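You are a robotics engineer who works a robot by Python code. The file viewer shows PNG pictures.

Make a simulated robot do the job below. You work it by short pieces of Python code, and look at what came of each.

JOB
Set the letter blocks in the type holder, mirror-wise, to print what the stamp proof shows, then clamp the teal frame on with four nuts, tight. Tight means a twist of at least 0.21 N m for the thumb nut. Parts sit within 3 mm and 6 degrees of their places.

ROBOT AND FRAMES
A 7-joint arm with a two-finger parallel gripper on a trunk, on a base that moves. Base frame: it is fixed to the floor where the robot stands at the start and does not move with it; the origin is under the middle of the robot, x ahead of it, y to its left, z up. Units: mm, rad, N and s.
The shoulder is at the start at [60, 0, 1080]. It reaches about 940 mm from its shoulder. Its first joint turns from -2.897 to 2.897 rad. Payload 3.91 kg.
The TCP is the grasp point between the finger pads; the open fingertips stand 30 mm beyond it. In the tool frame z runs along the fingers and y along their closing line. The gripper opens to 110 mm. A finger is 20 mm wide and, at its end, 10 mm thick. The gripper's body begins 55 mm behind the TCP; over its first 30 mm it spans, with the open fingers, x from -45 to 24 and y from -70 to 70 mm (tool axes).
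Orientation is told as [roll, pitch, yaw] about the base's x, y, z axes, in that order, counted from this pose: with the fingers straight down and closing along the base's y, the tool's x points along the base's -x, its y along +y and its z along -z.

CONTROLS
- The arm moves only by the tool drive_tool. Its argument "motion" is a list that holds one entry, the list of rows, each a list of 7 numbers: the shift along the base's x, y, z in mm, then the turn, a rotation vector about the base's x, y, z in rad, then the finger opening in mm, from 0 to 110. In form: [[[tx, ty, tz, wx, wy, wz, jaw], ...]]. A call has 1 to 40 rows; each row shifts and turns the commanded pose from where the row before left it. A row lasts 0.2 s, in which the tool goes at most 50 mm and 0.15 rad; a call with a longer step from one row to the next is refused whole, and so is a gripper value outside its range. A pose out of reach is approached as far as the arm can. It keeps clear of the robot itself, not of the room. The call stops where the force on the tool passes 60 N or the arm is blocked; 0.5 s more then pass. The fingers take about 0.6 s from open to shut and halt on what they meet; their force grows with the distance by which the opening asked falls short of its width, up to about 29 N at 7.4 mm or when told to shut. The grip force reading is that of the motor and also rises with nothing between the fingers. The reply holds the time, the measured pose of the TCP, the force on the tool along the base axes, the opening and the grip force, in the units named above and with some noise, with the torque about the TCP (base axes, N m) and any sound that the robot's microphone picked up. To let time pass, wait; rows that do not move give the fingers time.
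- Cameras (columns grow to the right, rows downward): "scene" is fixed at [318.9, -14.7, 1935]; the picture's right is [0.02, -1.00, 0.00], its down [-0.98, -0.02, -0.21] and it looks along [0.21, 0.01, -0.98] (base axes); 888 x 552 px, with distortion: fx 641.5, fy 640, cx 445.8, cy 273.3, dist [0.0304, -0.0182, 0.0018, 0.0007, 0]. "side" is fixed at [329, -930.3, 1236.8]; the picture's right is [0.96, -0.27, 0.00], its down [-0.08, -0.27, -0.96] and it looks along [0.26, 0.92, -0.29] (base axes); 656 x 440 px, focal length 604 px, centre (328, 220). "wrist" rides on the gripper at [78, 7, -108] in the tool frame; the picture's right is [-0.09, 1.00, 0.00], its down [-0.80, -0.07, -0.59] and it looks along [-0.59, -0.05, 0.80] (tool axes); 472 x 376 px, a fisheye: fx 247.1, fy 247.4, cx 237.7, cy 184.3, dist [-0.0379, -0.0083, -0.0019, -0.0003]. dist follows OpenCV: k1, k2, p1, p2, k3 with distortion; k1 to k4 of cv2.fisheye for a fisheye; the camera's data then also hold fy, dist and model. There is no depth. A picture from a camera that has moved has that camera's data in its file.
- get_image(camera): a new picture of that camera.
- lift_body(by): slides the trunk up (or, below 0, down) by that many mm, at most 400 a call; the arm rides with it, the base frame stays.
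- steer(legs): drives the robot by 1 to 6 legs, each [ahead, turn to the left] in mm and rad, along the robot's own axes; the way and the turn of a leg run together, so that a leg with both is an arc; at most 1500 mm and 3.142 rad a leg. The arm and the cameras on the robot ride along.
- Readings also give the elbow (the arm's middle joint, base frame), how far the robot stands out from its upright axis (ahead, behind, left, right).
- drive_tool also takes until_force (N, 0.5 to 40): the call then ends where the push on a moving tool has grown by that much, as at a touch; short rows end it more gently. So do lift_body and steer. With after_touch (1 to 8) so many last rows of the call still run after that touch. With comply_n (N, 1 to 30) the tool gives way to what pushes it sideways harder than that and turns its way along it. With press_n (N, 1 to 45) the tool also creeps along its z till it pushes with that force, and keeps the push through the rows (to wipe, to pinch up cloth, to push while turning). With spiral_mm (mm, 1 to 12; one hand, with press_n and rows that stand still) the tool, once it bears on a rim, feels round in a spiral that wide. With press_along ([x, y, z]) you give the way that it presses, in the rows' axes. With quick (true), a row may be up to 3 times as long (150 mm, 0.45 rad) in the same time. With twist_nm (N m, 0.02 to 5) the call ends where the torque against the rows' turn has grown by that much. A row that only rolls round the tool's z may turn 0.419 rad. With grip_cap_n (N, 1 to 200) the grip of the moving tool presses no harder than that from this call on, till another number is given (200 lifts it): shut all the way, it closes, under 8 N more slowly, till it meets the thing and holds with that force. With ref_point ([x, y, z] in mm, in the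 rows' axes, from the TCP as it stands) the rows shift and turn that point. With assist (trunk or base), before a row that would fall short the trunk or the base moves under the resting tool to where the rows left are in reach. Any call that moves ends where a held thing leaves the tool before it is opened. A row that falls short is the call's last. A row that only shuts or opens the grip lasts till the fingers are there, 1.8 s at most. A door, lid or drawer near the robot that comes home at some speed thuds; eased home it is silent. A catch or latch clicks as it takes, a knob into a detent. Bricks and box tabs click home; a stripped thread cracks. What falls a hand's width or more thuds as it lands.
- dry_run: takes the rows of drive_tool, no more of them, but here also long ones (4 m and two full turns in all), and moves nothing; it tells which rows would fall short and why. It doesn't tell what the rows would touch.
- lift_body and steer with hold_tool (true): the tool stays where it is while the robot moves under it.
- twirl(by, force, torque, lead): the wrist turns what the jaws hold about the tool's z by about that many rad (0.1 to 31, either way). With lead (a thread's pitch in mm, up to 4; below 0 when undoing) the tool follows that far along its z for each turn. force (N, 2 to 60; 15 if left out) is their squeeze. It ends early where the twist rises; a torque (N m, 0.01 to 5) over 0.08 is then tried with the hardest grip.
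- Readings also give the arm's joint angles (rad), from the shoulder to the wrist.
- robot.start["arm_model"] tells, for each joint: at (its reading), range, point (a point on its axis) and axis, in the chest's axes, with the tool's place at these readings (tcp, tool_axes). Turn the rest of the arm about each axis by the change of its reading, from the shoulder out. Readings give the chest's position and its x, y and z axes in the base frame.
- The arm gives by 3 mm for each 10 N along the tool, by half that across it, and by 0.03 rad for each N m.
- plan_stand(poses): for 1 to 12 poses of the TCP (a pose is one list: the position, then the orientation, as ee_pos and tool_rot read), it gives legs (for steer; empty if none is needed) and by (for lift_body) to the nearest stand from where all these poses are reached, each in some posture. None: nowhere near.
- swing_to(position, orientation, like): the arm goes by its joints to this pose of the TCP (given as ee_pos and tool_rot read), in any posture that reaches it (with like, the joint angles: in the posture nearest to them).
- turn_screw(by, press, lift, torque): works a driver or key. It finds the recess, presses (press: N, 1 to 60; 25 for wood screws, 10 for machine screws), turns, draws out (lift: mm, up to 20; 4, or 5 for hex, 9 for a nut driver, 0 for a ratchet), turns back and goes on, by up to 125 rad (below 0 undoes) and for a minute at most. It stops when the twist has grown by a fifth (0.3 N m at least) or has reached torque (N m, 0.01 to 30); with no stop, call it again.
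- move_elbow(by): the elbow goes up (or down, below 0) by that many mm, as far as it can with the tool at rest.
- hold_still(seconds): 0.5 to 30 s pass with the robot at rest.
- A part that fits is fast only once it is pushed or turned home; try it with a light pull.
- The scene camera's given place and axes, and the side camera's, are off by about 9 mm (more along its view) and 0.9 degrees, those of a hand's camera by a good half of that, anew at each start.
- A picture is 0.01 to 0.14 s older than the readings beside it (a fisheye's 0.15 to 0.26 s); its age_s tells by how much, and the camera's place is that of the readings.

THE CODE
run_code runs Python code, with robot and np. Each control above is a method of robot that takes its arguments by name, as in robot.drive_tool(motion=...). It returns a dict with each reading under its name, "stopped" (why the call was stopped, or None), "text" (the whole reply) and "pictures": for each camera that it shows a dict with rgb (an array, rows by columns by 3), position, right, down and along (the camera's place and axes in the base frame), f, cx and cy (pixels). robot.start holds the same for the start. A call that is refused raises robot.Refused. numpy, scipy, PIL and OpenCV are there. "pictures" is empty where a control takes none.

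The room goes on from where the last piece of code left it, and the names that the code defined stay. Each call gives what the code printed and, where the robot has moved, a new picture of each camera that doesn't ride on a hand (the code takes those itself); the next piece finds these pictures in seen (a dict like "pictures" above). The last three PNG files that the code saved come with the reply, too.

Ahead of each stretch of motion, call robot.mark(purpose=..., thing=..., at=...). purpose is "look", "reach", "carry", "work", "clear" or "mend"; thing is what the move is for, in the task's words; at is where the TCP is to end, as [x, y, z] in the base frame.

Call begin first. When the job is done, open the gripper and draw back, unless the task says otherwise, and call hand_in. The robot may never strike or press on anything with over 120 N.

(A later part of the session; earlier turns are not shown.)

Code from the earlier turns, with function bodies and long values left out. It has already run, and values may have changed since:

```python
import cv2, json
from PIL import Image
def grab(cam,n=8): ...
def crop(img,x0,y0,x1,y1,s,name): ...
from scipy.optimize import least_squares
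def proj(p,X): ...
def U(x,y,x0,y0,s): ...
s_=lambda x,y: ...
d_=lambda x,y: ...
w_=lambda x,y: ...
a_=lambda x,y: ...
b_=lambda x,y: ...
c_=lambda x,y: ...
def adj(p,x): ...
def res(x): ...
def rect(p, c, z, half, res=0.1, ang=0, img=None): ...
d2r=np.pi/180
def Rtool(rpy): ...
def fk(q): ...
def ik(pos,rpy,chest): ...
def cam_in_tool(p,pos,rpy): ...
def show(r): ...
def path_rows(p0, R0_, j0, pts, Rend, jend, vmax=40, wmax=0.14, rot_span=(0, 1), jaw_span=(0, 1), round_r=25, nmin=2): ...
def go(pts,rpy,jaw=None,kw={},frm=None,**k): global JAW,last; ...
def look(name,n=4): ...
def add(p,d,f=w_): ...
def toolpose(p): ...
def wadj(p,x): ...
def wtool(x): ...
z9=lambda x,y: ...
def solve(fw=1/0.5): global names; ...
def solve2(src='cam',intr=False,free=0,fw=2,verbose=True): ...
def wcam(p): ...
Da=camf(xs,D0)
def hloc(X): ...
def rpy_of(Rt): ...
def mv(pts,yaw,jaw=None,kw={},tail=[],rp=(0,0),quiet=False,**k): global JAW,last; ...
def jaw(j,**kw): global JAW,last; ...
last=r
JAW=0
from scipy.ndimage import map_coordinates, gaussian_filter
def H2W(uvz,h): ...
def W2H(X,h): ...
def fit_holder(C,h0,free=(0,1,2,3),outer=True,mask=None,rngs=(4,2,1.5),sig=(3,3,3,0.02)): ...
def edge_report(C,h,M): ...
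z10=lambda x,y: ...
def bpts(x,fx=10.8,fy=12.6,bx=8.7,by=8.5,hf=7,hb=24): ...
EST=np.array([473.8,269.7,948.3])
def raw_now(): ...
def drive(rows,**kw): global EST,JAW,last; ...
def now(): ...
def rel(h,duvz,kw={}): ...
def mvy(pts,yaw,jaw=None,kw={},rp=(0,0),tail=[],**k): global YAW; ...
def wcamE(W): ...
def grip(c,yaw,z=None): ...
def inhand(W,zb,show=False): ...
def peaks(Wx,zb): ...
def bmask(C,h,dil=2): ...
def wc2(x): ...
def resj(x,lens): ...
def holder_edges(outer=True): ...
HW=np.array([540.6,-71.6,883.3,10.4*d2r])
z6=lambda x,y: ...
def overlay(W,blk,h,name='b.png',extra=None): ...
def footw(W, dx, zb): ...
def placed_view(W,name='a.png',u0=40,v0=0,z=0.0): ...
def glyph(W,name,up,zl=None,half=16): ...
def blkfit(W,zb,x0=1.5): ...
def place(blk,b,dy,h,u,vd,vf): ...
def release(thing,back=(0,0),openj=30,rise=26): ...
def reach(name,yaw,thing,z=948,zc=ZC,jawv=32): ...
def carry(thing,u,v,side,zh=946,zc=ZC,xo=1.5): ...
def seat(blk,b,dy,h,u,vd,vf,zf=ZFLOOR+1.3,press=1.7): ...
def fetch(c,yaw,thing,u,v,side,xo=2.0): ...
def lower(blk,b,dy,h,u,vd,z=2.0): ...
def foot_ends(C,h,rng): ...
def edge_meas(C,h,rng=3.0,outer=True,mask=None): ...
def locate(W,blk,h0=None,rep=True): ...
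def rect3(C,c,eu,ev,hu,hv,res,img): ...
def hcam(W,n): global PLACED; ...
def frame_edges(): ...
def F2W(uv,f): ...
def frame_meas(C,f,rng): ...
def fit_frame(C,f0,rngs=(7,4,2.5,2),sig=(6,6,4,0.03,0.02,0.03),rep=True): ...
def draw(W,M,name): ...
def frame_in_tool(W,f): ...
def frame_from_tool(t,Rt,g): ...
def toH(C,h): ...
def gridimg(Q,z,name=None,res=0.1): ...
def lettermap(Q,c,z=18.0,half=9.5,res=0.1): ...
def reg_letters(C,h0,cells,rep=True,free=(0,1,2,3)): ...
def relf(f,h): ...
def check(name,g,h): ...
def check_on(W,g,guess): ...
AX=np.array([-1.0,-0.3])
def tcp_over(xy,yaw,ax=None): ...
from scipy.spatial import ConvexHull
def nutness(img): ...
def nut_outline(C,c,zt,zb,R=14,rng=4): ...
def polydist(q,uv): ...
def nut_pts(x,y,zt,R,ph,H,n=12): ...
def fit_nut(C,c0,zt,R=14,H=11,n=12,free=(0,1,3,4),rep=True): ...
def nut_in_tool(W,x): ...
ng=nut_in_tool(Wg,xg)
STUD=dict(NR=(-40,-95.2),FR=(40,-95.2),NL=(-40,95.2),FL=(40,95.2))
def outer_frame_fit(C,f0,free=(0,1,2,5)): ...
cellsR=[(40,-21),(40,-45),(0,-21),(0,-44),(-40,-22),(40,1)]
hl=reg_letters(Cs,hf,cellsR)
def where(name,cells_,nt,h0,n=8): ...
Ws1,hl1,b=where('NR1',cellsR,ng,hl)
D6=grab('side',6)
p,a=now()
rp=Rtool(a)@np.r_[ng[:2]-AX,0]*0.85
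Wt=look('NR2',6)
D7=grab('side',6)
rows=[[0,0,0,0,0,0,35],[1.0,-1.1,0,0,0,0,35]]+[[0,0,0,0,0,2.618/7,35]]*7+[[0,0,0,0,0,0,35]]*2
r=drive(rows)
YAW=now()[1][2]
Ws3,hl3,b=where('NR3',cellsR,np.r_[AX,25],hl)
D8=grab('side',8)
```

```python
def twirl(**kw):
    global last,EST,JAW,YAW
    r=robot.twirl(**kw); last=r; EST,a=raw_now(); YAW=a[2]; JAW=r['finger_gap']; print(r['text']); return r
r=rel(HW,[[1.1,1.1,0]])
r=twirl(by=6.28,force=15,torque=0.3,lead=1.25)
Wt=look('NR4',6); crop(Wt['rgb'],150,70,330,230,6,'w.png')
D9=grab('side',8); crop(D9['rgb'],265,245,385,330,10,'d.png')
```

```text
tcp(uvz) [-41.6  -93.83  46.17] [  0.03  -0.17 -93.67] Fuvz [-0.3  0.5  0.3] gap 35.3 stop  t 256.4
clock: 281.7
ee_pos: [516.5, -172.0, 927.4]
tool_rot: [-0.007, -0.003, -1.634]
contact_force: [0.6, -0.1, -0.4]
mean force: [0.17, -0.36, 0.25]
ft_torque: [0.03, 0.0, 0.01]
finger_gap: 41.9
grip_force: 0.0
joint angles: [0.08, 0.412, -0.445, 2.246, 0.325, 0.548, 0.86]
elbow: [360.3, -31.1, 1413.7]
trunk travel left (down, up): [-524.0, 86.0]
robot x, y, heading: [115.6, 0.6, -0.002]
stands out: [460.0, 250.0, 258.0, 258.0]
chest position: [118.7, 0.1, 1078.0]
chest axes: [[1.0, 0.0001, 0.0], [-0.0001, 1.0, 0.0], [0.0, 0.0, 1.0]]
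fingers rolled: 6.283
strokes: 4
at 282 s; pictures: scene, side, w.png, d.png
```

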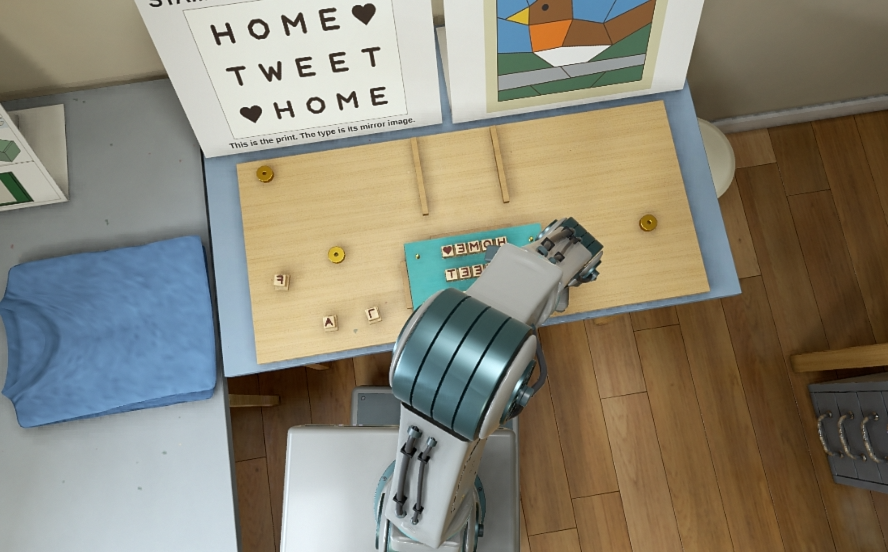

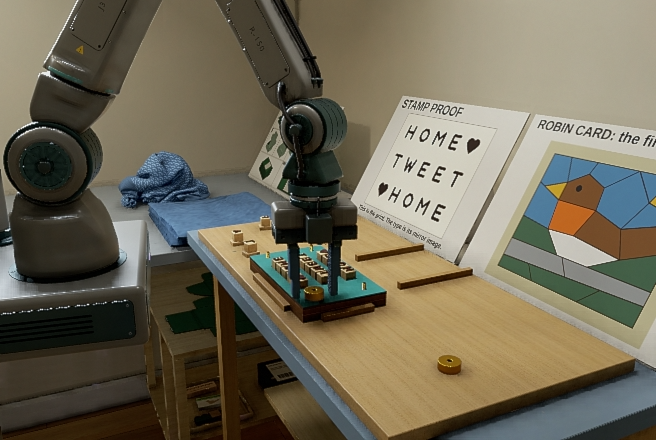

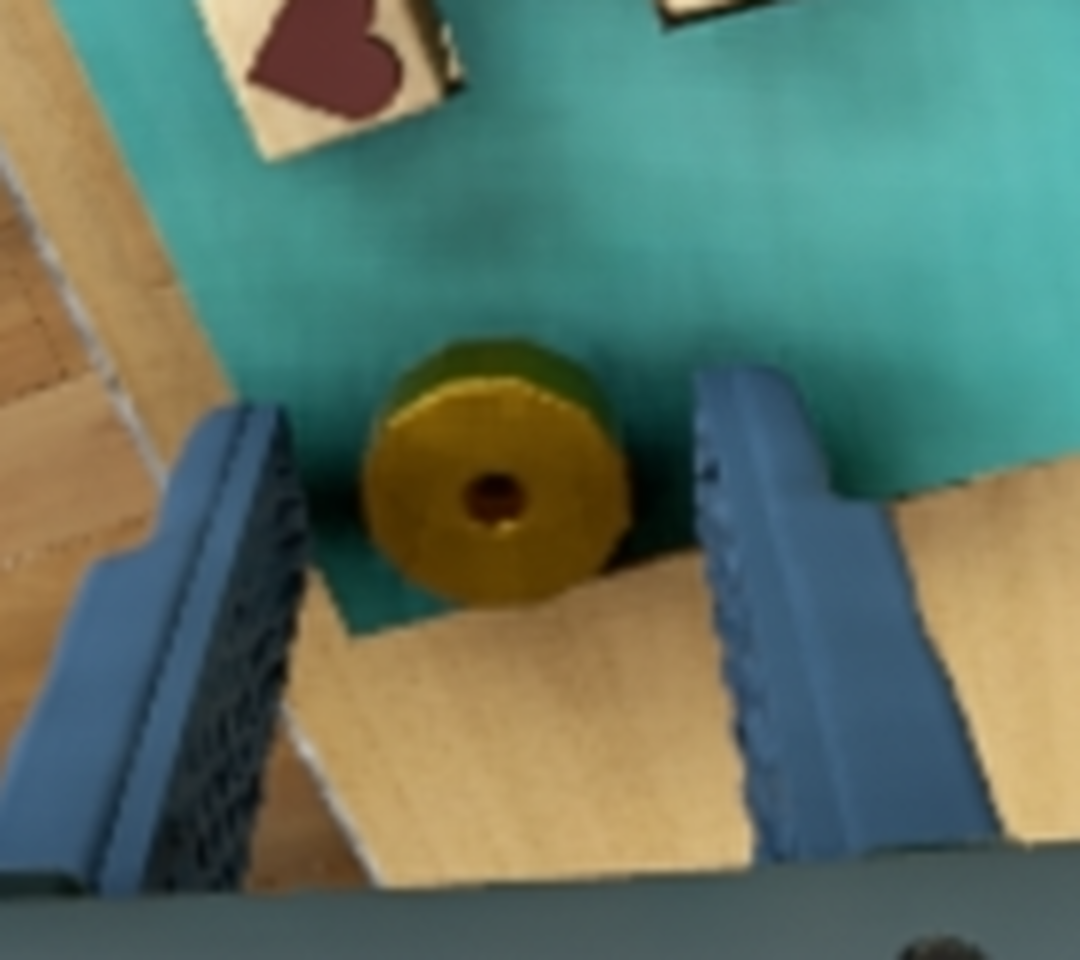

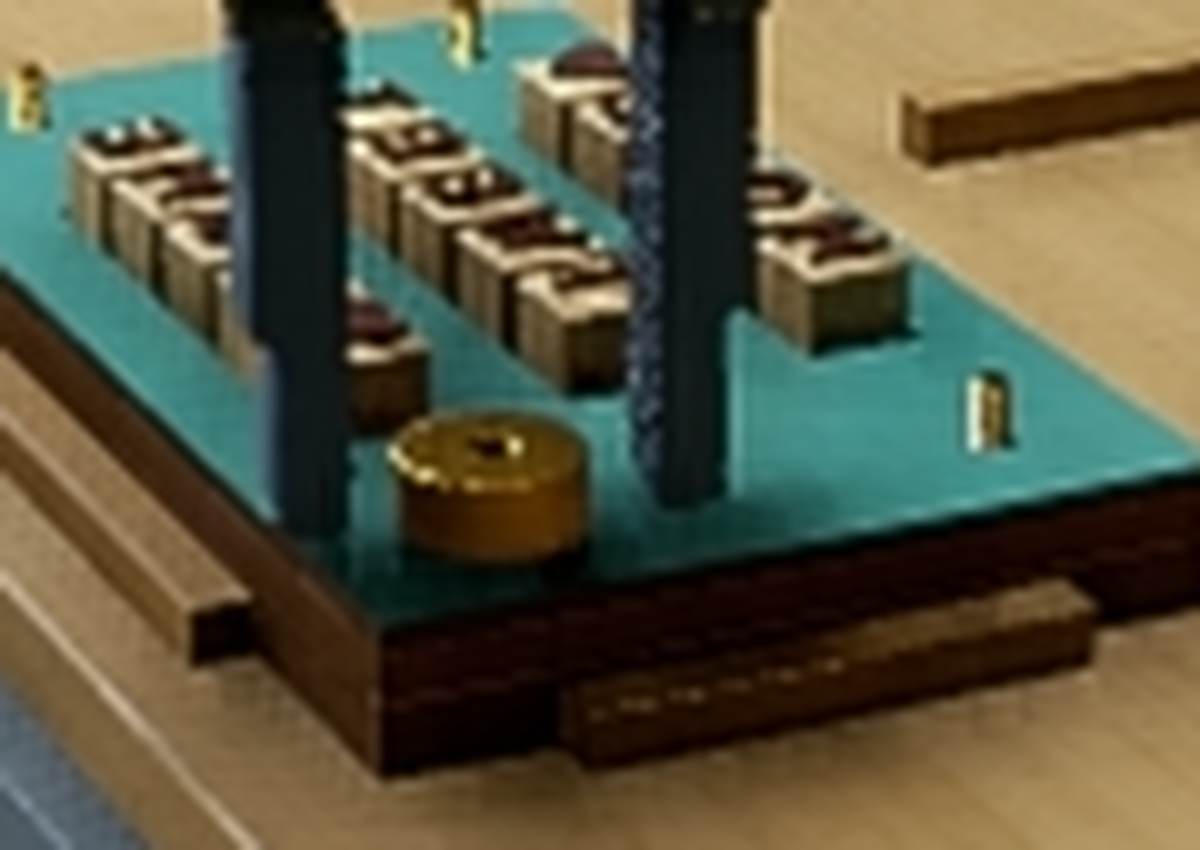

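```python
def roll_rows(ang,jaw,first=None):
    # eased pure-roll rows; 'first' = shift carried by a slow first row
    s=np.sign(ang); A=abs(ang); rows=[]
    a0=0.14 if first is not None else 0.24
    n=int(np.ceil((A-a0-0.24)/0.415)); seq=[a0]+[(A-a0-0.24)/n]*n+[0.24]
    for i,w in enumerate(seq): rows.append((list(first) if(i==0 and first is not None) else [0,0,0])+[0,0,s*w,jaw])
    return rows
def brief(r,tag):
    print(tag,r['clock'],r['ee_pos'],round(r['tool_rot'][2]/d2r,1),'F',r.get('mean force') or r['contact_force'],'T',r['ft_torque'],'gap',r['finger_gap'],r['grip_force'],'q',r['joint angles'][0],r['joint angles'][6],r['stopped'] or '')
def back(ang,shift=(0,0,0),jaw=33.5):
    global YAW
    r=drive(([[0,0,0,0,0,0,jaw]] if JAW<jaw-1 else [])+roll_rows(ang,jaw,first=shift)); YAW+=ang; return r
def stroke(ang,jaw=24.5,tw=0.1):
    global YAW
    r=drive([[0,0,0,0,0,0,jaw]]+roll_rows(-ang,jaw),twist_nm=tw); YAW-=ang; brief(r,'stroke'); return r
r=back(180*d2r,(0,0,0)); brief(r,'back')
r=stroke(240*d2r)
if not r['stopped']:
    r=back(240*d2r,(0,0,-0.6)); brief(r,'back'); r=stroke(240*d2r)
Wt=look('NR5',4); crop(Wt['rgb'],150,70,330,230,5,'w.png')
D10=grab('side',8); crop(D10['rgb'],265,245,385,330,10,'d.png')
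```

```text
back 284.0 [517.0, -172.4, 927.4] 86.7 F [-0.7, -0.1, 0.6] T [-0.01, -0.01, 0.01] gap 33.8 0.1 q 0.784 -1.742 
stroke 287.1 [517.3, -172.1, 927.7] -153.8 F [0.8, -0.3, 0.4] T [0.07, 0.03, 0.03] gap 26.7 8.7 q -0.127 1.7 
back 290.2 [515.7, -170.9, 927.3] 86.6 F [1.3, 0.5, -0.8] T [-0.02, 0.0, -0.03] gap 33.9 0.2 q 0.78 -1.733 
stroke 293.2 [516.7, -172.5, 926.8] -154.0 F [-2.2, -0.9, 0.3] T [-0.05, 0.01, 0.03] gap 26.9 8.6 q -0.126 1.702
at 293 s; pictures: scene, side, w.png, d.png
```

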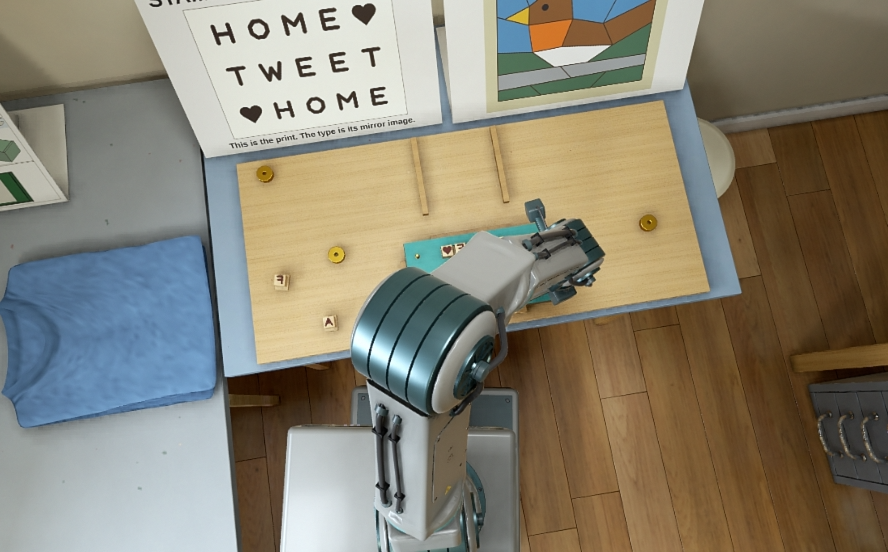

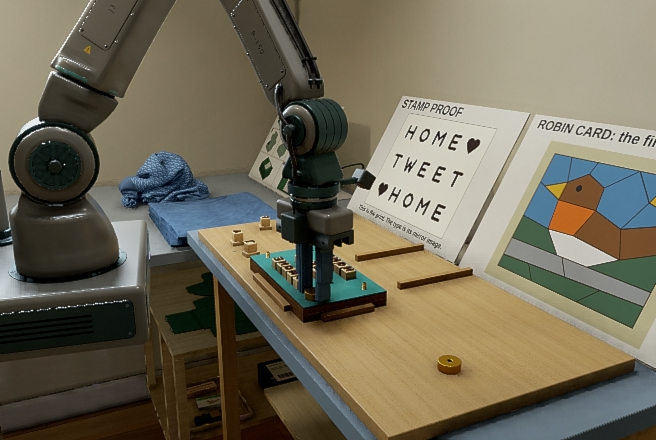

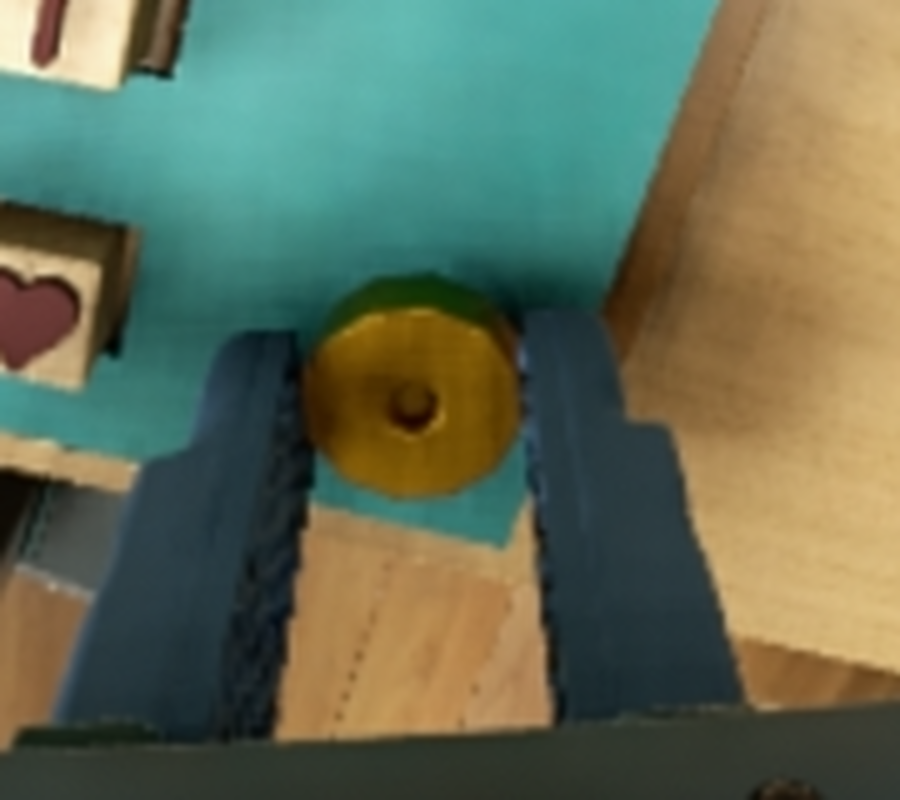

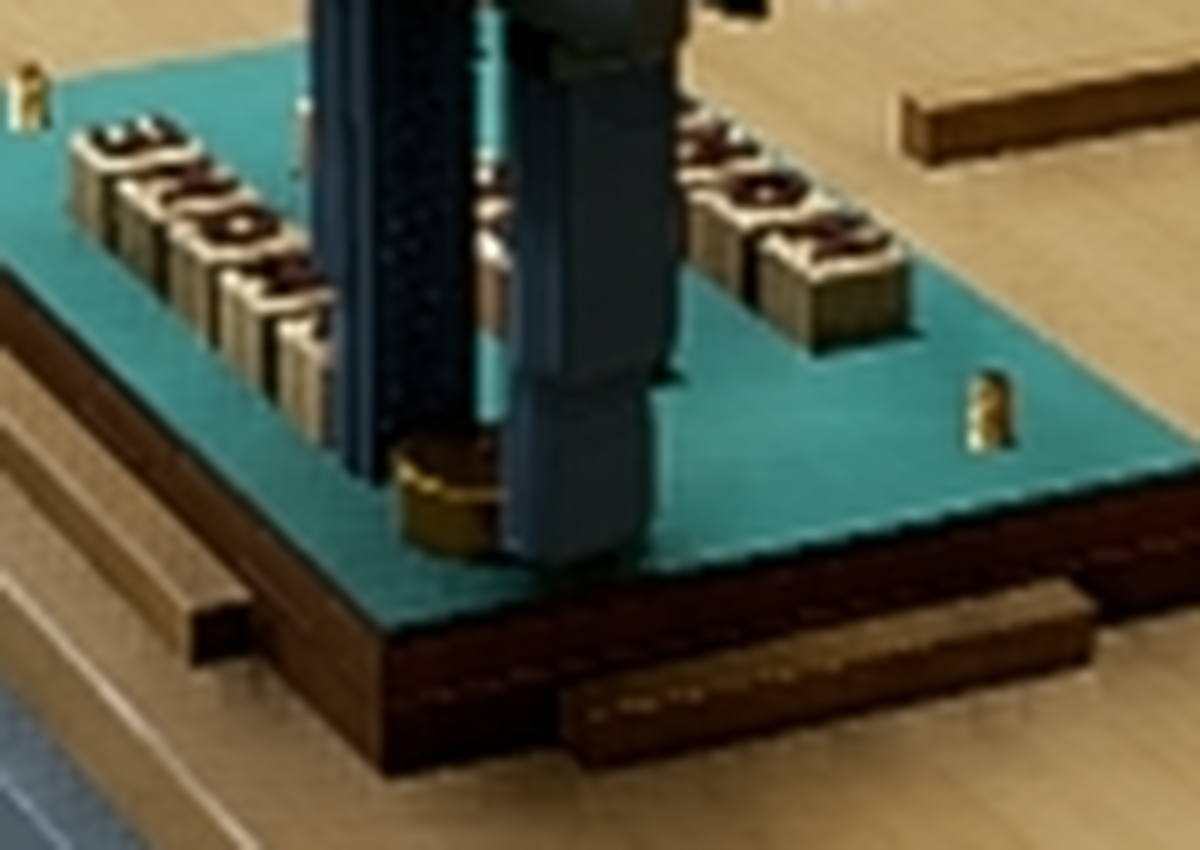

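```python
r=back(240*d2r,(0,0,-0.7)); brief(r,'back')
def side(n=10):
    D=grab('side',n); C=dict(Da); C['rgb']=D['rgb']; C['f32']=D['f32']; return C
def ascam(D):
    C=dict(Da); C['rgb']=D['rgb']; C['f32']=D['f32']; return C
def nut_outline2(C,c,zt,zb,R=13.7,rng=3):
    img=C['f32']; th=np.linspace(0,2*np.pi,96,endpoint=False)
    P=np.r_[np.c_[c[0]+R*np.cos(th),c[1]+R*np.sin(th),th*0+zt],np.c_[c[0]+R*np.cos(th),c[1]+R*np.sin(th),th*0+zb]]
    uv=proj(C,P); hv=uv[ConvexHull(uv).vertices]; hv=np.r_[hv,hv[:1]]; s=np.r_[0,np.cumsum(np.linalg.norm(np.diff(hv,axis=0),axis=1))]
    ss=np.arange(0,s[-1],0.7); q=np.c_[np.interp(ss,s,hv[:,0]),np.interp(ss,s,hv[:,1])]; tg=np.roll(q,-2,0)-np.roll(q,2,0); N=np.c_[tg[:,1],-tg[:,0]]; N/=np.linalg.norm(N,axis=1,keepdims=True); N*=np.sign(((q-q.mean(0))*N).sum(1))[:,None]
    t=np.arange(-rng,rng+.01,0.1); out=[]; g=(img[...,2]-img[...,0])/(img[...,2]+img[...,0]+10)
    for a,n in zip(q,N):
        xs,ys=a[0]+t*n[0],a[1]+t*n[1]; pr=map_coordinates(g,[ys,xs],order=1); G_=map_coordinates(img[...,1],[ys,xs],order=1); B_=map_coordinates(img[...,2],[ys,xs],order=1)
        if pr[0]>-0.1 or pr[-1]<0.1 or B_[-1]>G_[-1]*1.08: continue
        k=np.argmax(pr>0.5*(pr[0]+pr[-1])); out.append(a+n*t[k])
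    return np.array(out)
def side_nut(C,st,z0,hS=None,rep=True):
    c=H2W([STUD[st]+(0,)],HS if hS is None else hS)[0]; x=np.array([0,z0]); ax=C['right']
    for rng in(3,2):
        cc=c+ax*x[0]; q=nut_outline2(C,cc,c[2]+x[1]+11.3,c[2]+x[1],rng=rng)
        s=least_squares(lambda v:polydist(q,proj(C,nut_pts(*(c+ax*v[0])[:2],c[2]+v[1]+11.3,v[2],0,11.3,n=24)))/0.2,np.r_[x,13.7],loss='soft_l1'); x=s.x[:2]
    if rep: print('  side: nut bottom z',round(x[1],2),'lateral',round(x[0],2),'R',round(s.x[2],2),len(q))
    return x[1]
D11=side()
def side_holder(C):
    f=outer_frame_fit(C,np.r_[541,-72,886.5,0,0,10.4*d2r],free=(0,1,5)); return np.r_[f[:2],f[2]-3,f[5]]
for D_ in(ascam(D8),ascam(D9),D11):
    HS=side_holder(D_); side_nut(D_,'NR',8)
crop(D11['rgb'],265,245,385,330,10,'d.png')
```

```text
back 296.5 [517.0, -172.5, 926.7] 86.6 F [0.6, -0.5, -0.5] T [0.0, 0.01, 0.0] gap 33.9 0.0 q 0.791 -1.74 
  frame [541.96 -68.98 886.5 ] 10.4 {12: (48, 0.29), 13: (91, 0.03), 14: (45, 0.39), 15: (38, 0.09)}
  side: nut bottom z 5.72 lateral -0.34 R 13.39 61
  frame [542.21 -68.83 886.5 ] 10.47 {12: (49, 0.31), 13: (84, 0.07), 14: (45, 0.45), 15: (33, 0.13)}
  side: nut bottom z 4.73 lateral -0.53 R 13.43 72
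  frame [542.47 -68.53 886.5 ] 10.41 {12: (46, 0.44), 13: (93, 0.02), 14: (44, 0.32), 15: (35, 0.1)}
  side: nut bottom z 3.94 lateral 0.08 R 13.27 66
at 297 s; pictures: scene, side, d.png
```

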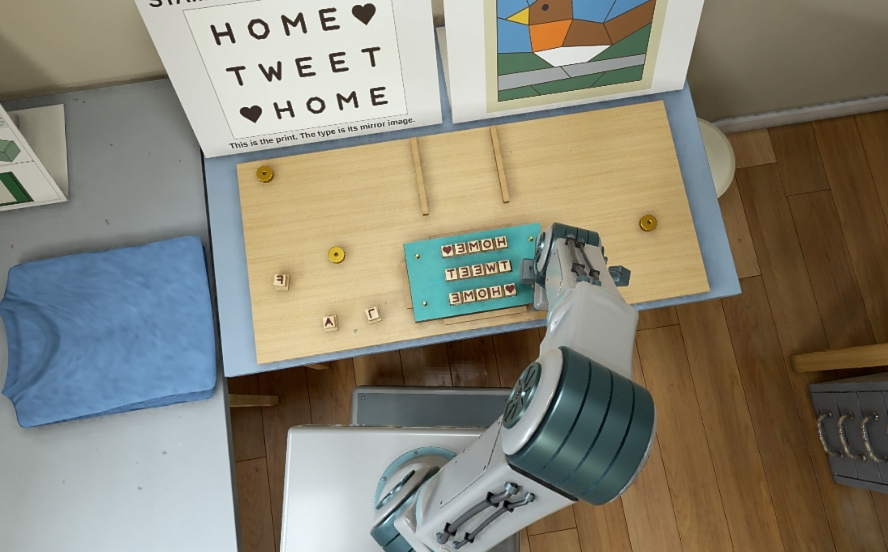

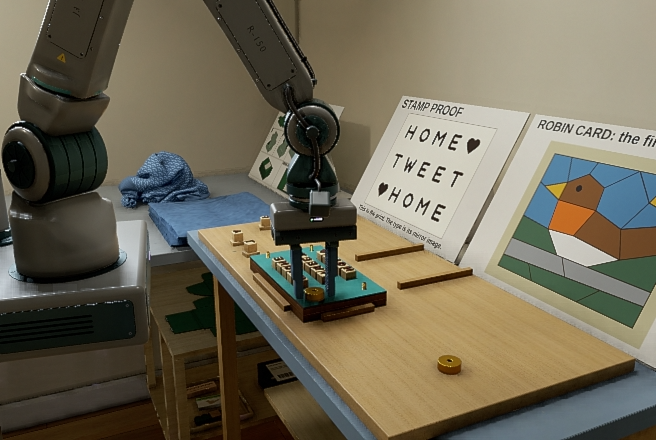

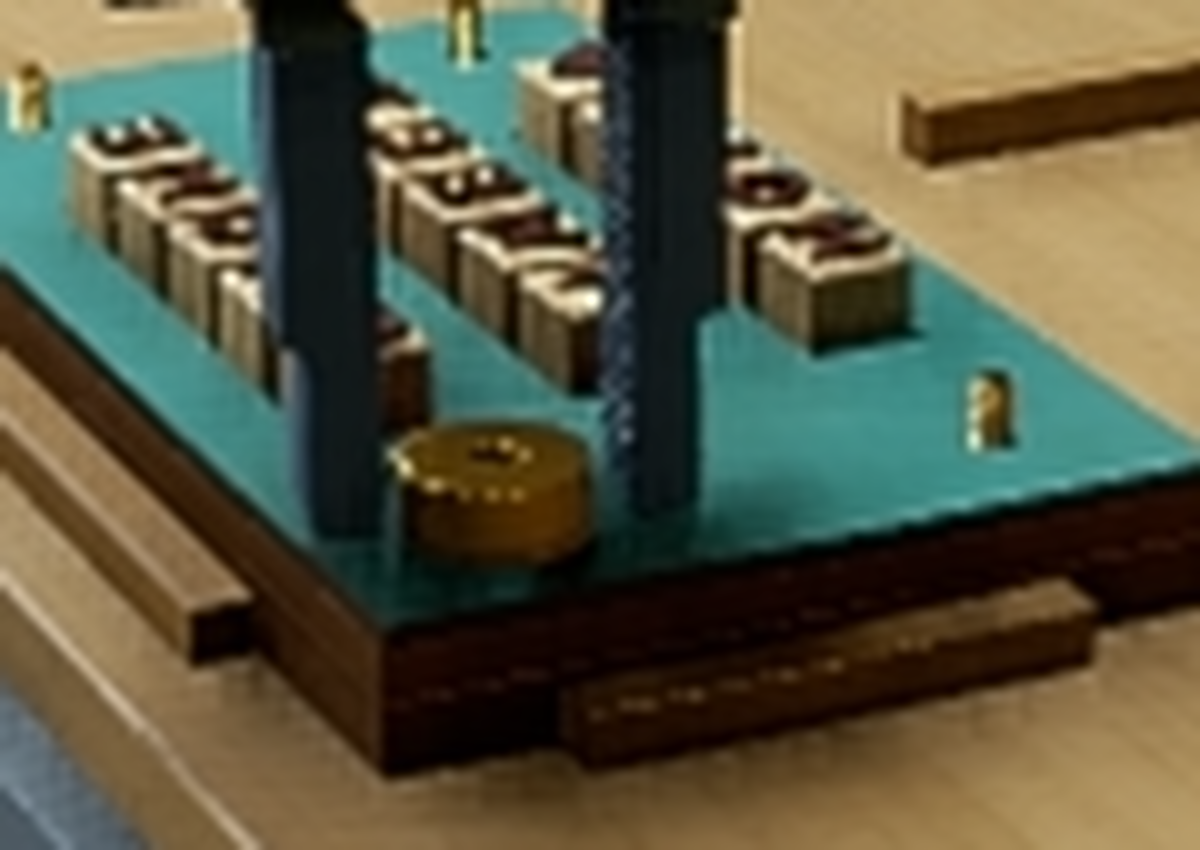

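```python
Wq=look('NR6',10); Cq=wcam(Wq)
fo=outer_frame_fit(Cq,np.r_[538.5,-71,886.5,0,0,10.5*d2r]); hq=np.r_[fo[:2],fo[2]-3,fo[5]]
Qq=toH(Cq,hq); print(Qq['position'],W2H(toolpose(Wq)[0],hq))
ims=[]
for z in(13.5,15.5,17.5):
    im=rect(Qq,(-40,-95.2),z,19,0.06).copy(); 
    for R_ in(2.5,13.7): cv2.circle(im,(316,316),int(R_/0.06),(255,0,0),1)
    ims.append(im)
Image.fromarray(np.hstack(ims)).save('a.png')
im=cv2.resize(D11['rgb'][245:330,265:385],None,fx=10,fy=10,interpolation=cv2.INTER_LANCZOS4)
for st in STUD:
    for z in(3,13.5):
        uv=proj(D11,H2W([STUD[st]+(z,)],HS))[0]; cv2.circle(im,(int((uv[0]-265+.5)*10),int((uv[1]-245+.5)*10)),3,(255,0,0),-1)
uv=proj(D11,H2W([(66.3,-115.3,3),(-66.3,-115.3,3),(-66.3,115.3,3),(66.3,115.3,3)],HS)); cv2.polylines(im,[((uv-[265,245]+.5)*10).astype(np.int32)],True,(255,0,0),1)
Image.fromarray(im).save('d.png'); crop(Wq['rgb'],60,0,420,230,3,'w.png')
```

```text
frame [536.37 -68.93 888.96] 12.42 {12: (24, -0.0), 13: (6, 0.03), 15: (41, 0.01)}
[ -72.48861762 -165.70429048  148.42912525] [[-42.11532565 -95.11450256  42.63300225]]
at 297 s; pictures: a.png, d.png, w.png
```

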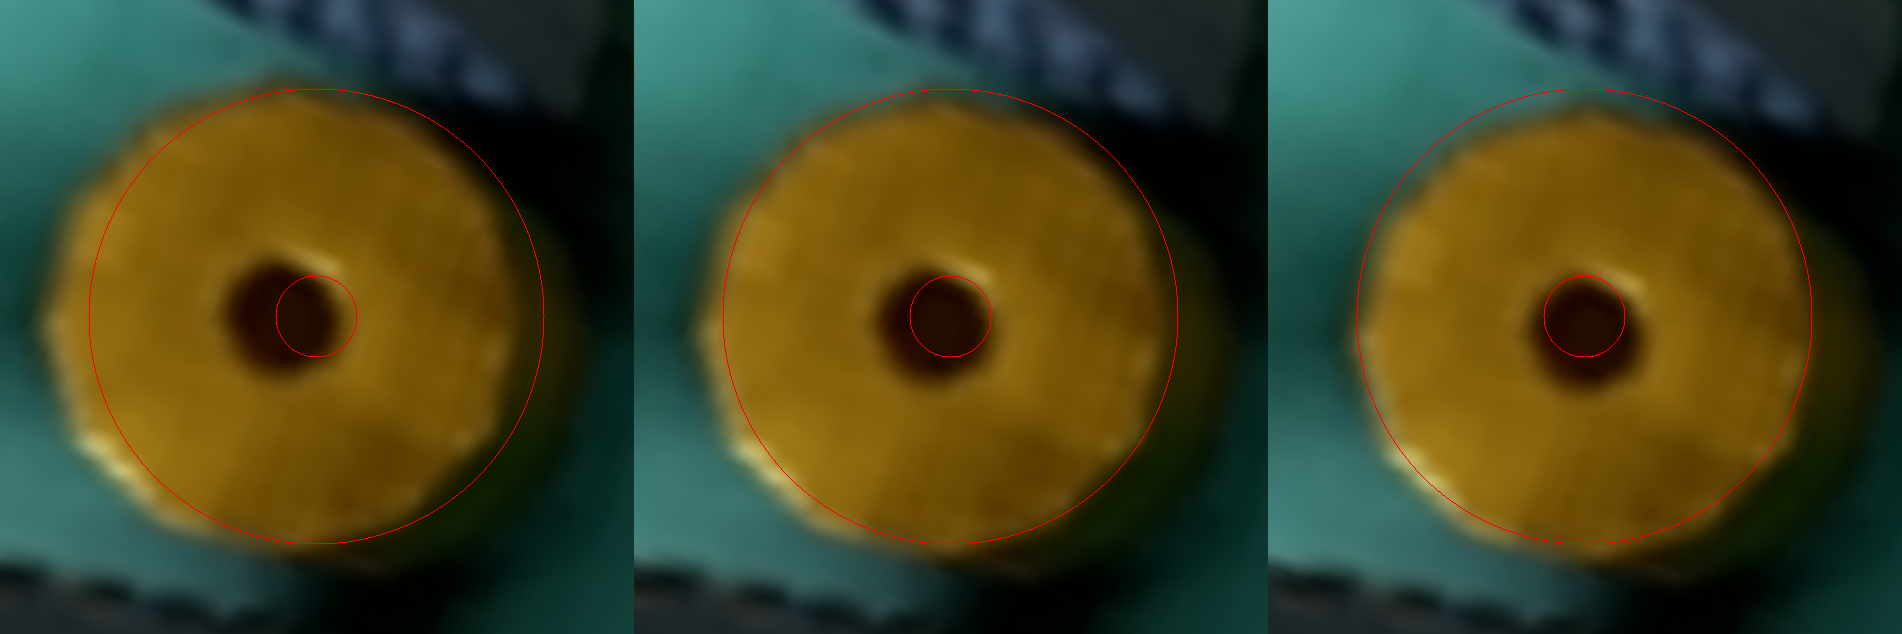

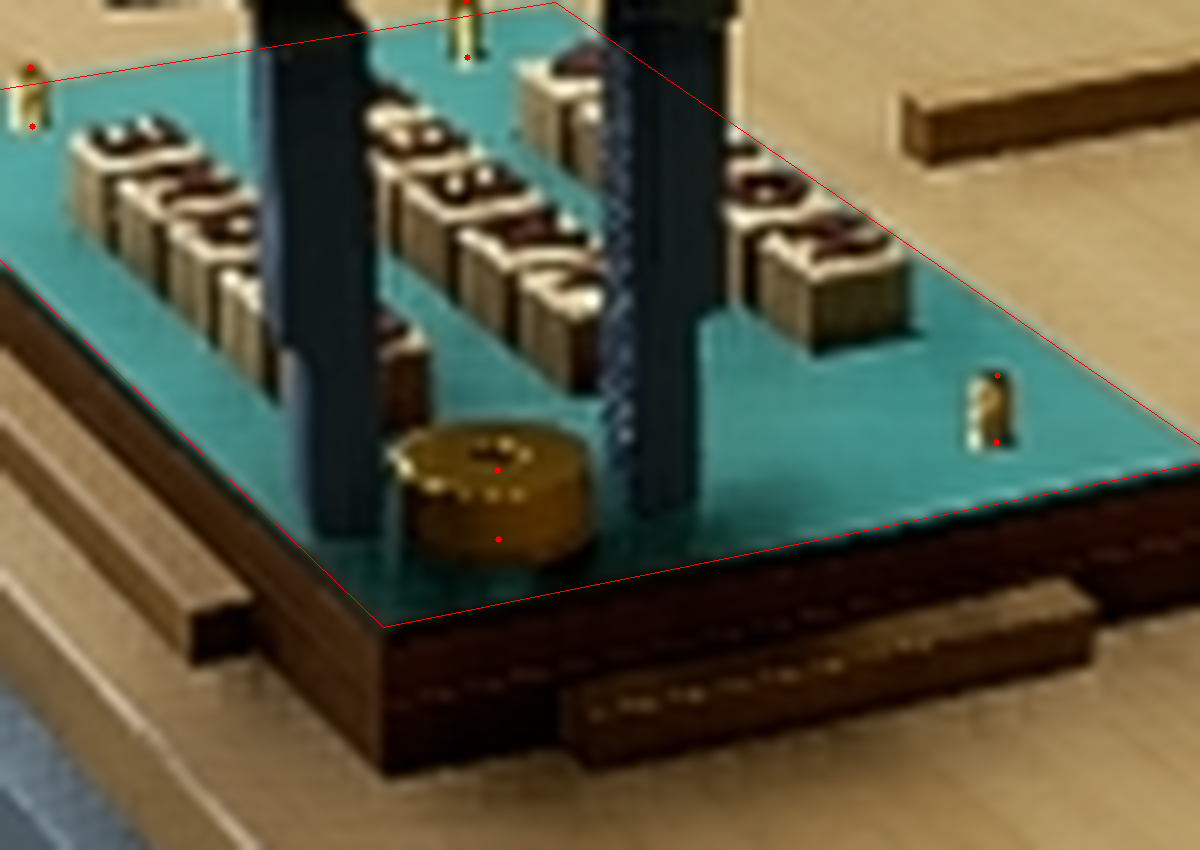

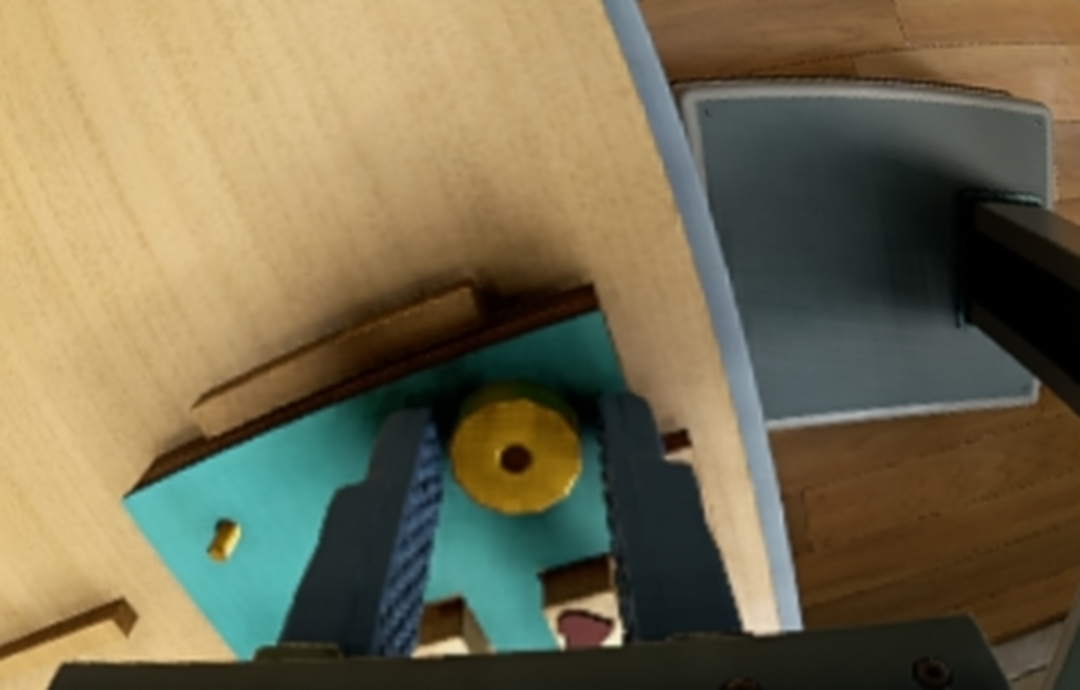

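```python
r=drive([[0,0,-1.5,0,0,0,33.5]])
r=stroke(240*d2r,tw=0.08); print(r['text'] if r['stopped'] else '')
if not r['stopped']:
    r=back(240*d2r,(0,0,-0.55)); brief(r,'back'); D_=side(); side_nut(D_,'NR',4)
    r=stroke(240*d2r,tw=0.08); print(r['text'] if r['stopped'] else '')
Wt=look('NR7',4); crop(Wt['rgb'],150,70,330,230,5,'w.png')
D10=grab('side',8); crop(D10['rgb'],265,245,385,330,10,'d.png')
```

```text
stroke 300.9 [517.5, -171.9, 926.0] -153.8 F [0.2, 0.0, -1.2] T [-0.07, -0.04, 0.0] gap 26.9 8.5 q -0.131 1.695 

back 304.3 [516.5, -172.0, 925.5] 86.3 F [-0.2, 0.7, 0.0] T [0.0, -0.01, -0.01] gap 34.0 0.1 q 0.791 -1.735 
  side: nut bottom z 3.24 lateral -0.4 R 13.51 63
stroke 307.5 [517.1, -171.8, 925.3] -145.5 F [0.3, -0.5, 0.0] T [-0.08, -0.03, -0.09] gap 27.0 8.8 q -0.096 1.569 stopped in row 12: the torque grew by the amount asked; the commanded pose is now the measured one
clock: 307.5
ee_pos: [517.1, -171.8, 925.3]
tool_rot: [-0.01, 0.002, -2.539]
contact_force: [0.3, -0.5, 0.0]
ft_torque: [-0.08, -0.03, -0.09]
finger_gap: 27.0
grip_force: 8.8
joint angles: [-0.096, 0.468, -0.661, 2.248, 0.532, 0.588, 1.569]
elbow: [377.5, -2.9, 1403.7]
joints allow a turn about the tool's z of: [1.92, -6.109]
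trunk travel left (down, up): [-524.0, 86.0]
robot x, y, heading: [115.5, 0.6, -0.002]
stands out: [493.0, 250.0, 258.0, 258.0]
chest position: [118.7, 0.1, 1078.1]
chest axes: [[1.0, 0.0001, 0.0], [-0.0001, 1.0, 0.0], [0.0, 0.0, 1.0]]
stopped in row 12: the torque grew by the amount asked; the commanded pose is now the measured one
at 308 s; pictures: scene, side, w.png, d.png
```

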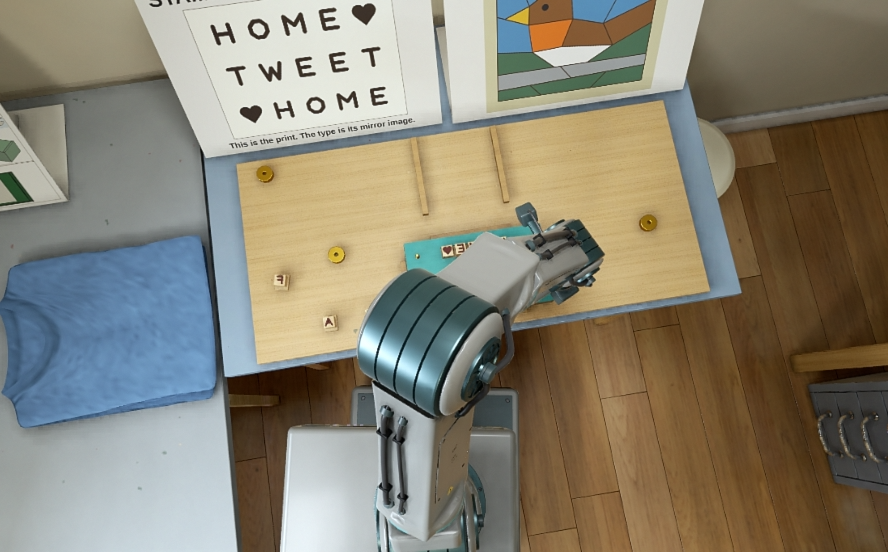

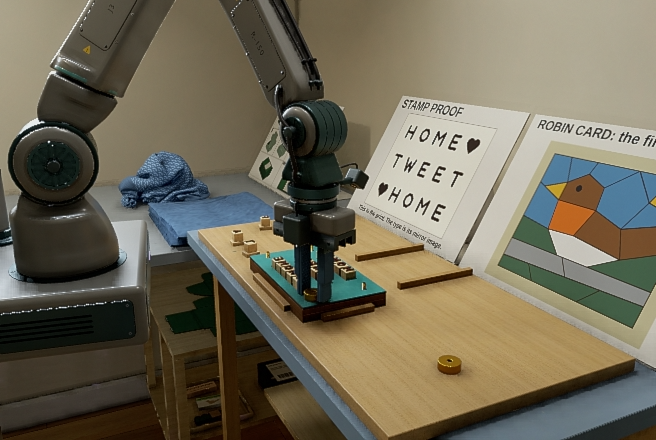

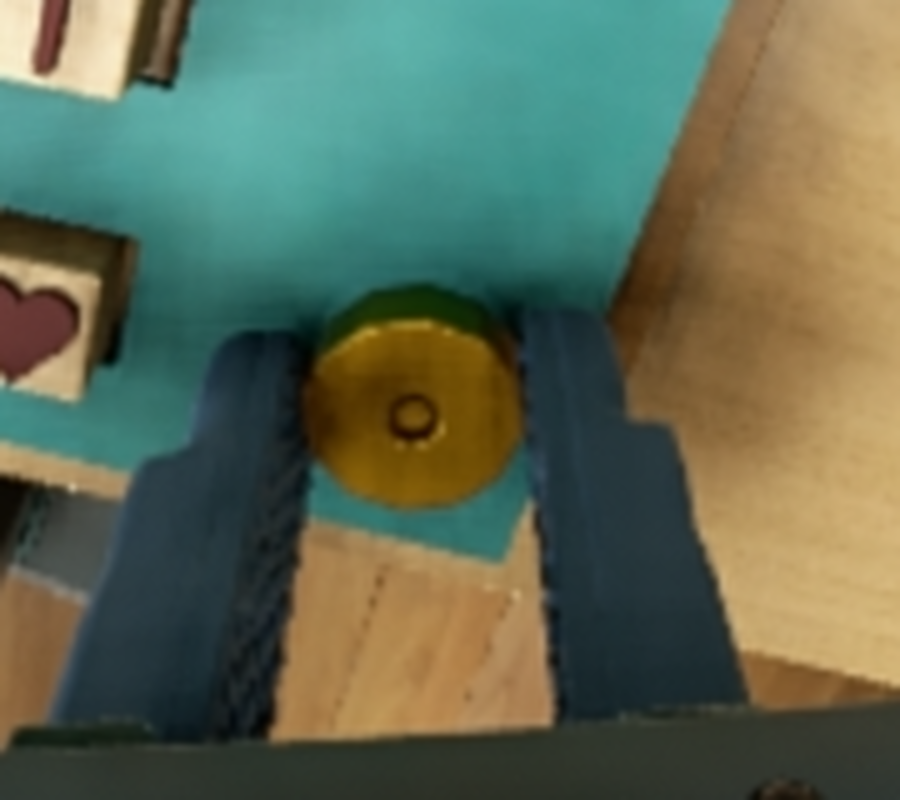

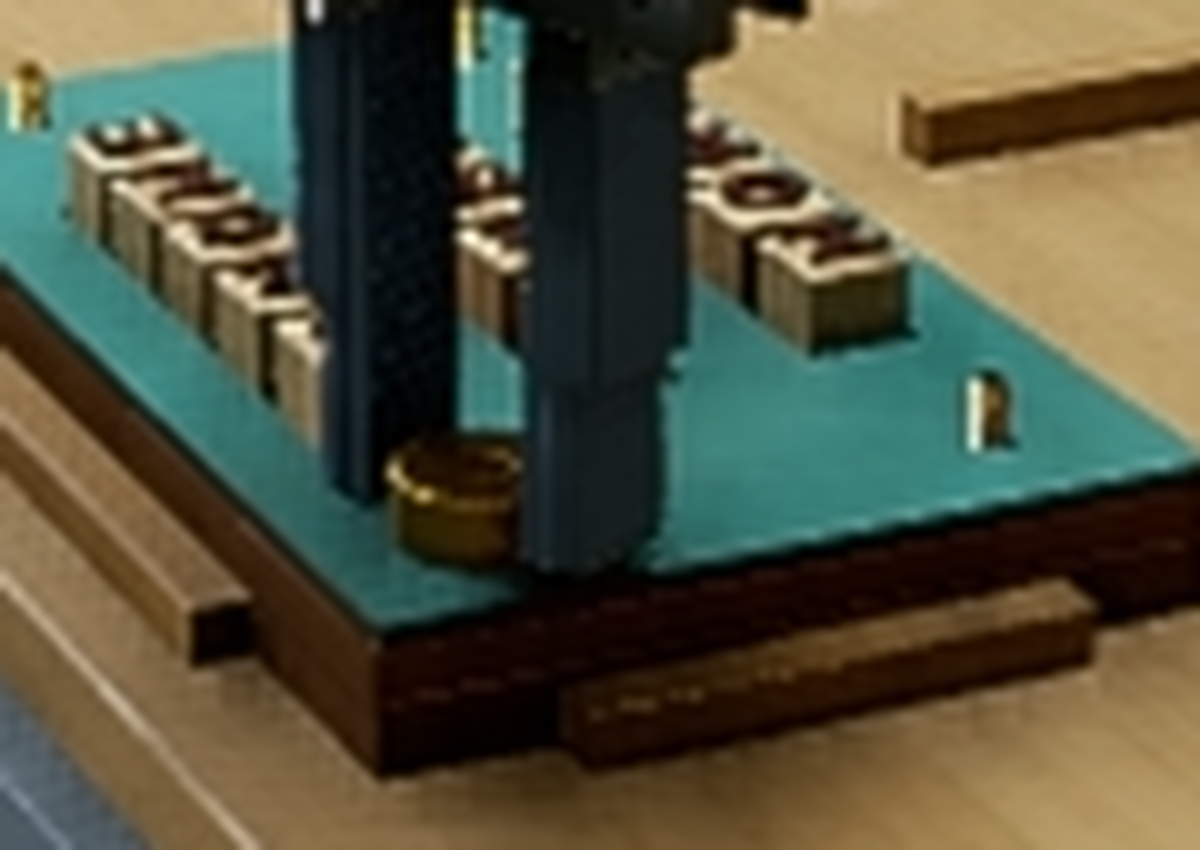

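```python
r=twirl(by=1.5,force=15,torque=0.3,lead=0.8)
Wt=look('NR8',4); crop(Wt['rgb'],150,70,330,230,5,'w.png')
D10=grab('side',8); crop(D10['rgb'],265,245,385,330,10,'d.png')
```

```text
clock: 315.9
ee_pos: [517.2, -173.2, 924.9]
tool_rot: [-0.001, -0.01, 2.246]
contact_force: [0.7, -0.2, 0.2]
mean force: [-0.05, -0.23, 0.3]
ft_torque: [-0.02, 0.02, 0.0]
finger_gap: 41.5
grip_force: 0.0
joint angles: [-0.365, 0.628, -1.012, 2.248, 0.848, 0.733, 2.784]
elbow: [412.3, 59.5, 1377.3]
trunk travel left (down, up): [-524.0, 86.0]
robot x, y, heading: [115.6, 0.6, -0.002]
stands out: [465.0, 250.0, 258.0, 264.0]
chest position: [118.8, 0.2, 1078.0]
chest axes: [[1.0, 0.0, -0.0001], [0.0, 1.0, 0.0], [0.0001, 0.0, 1.0]]
fingers rolled: 1.501
strokes: 2
at 316 s; pictures: scene, side, w.png, d.png
```

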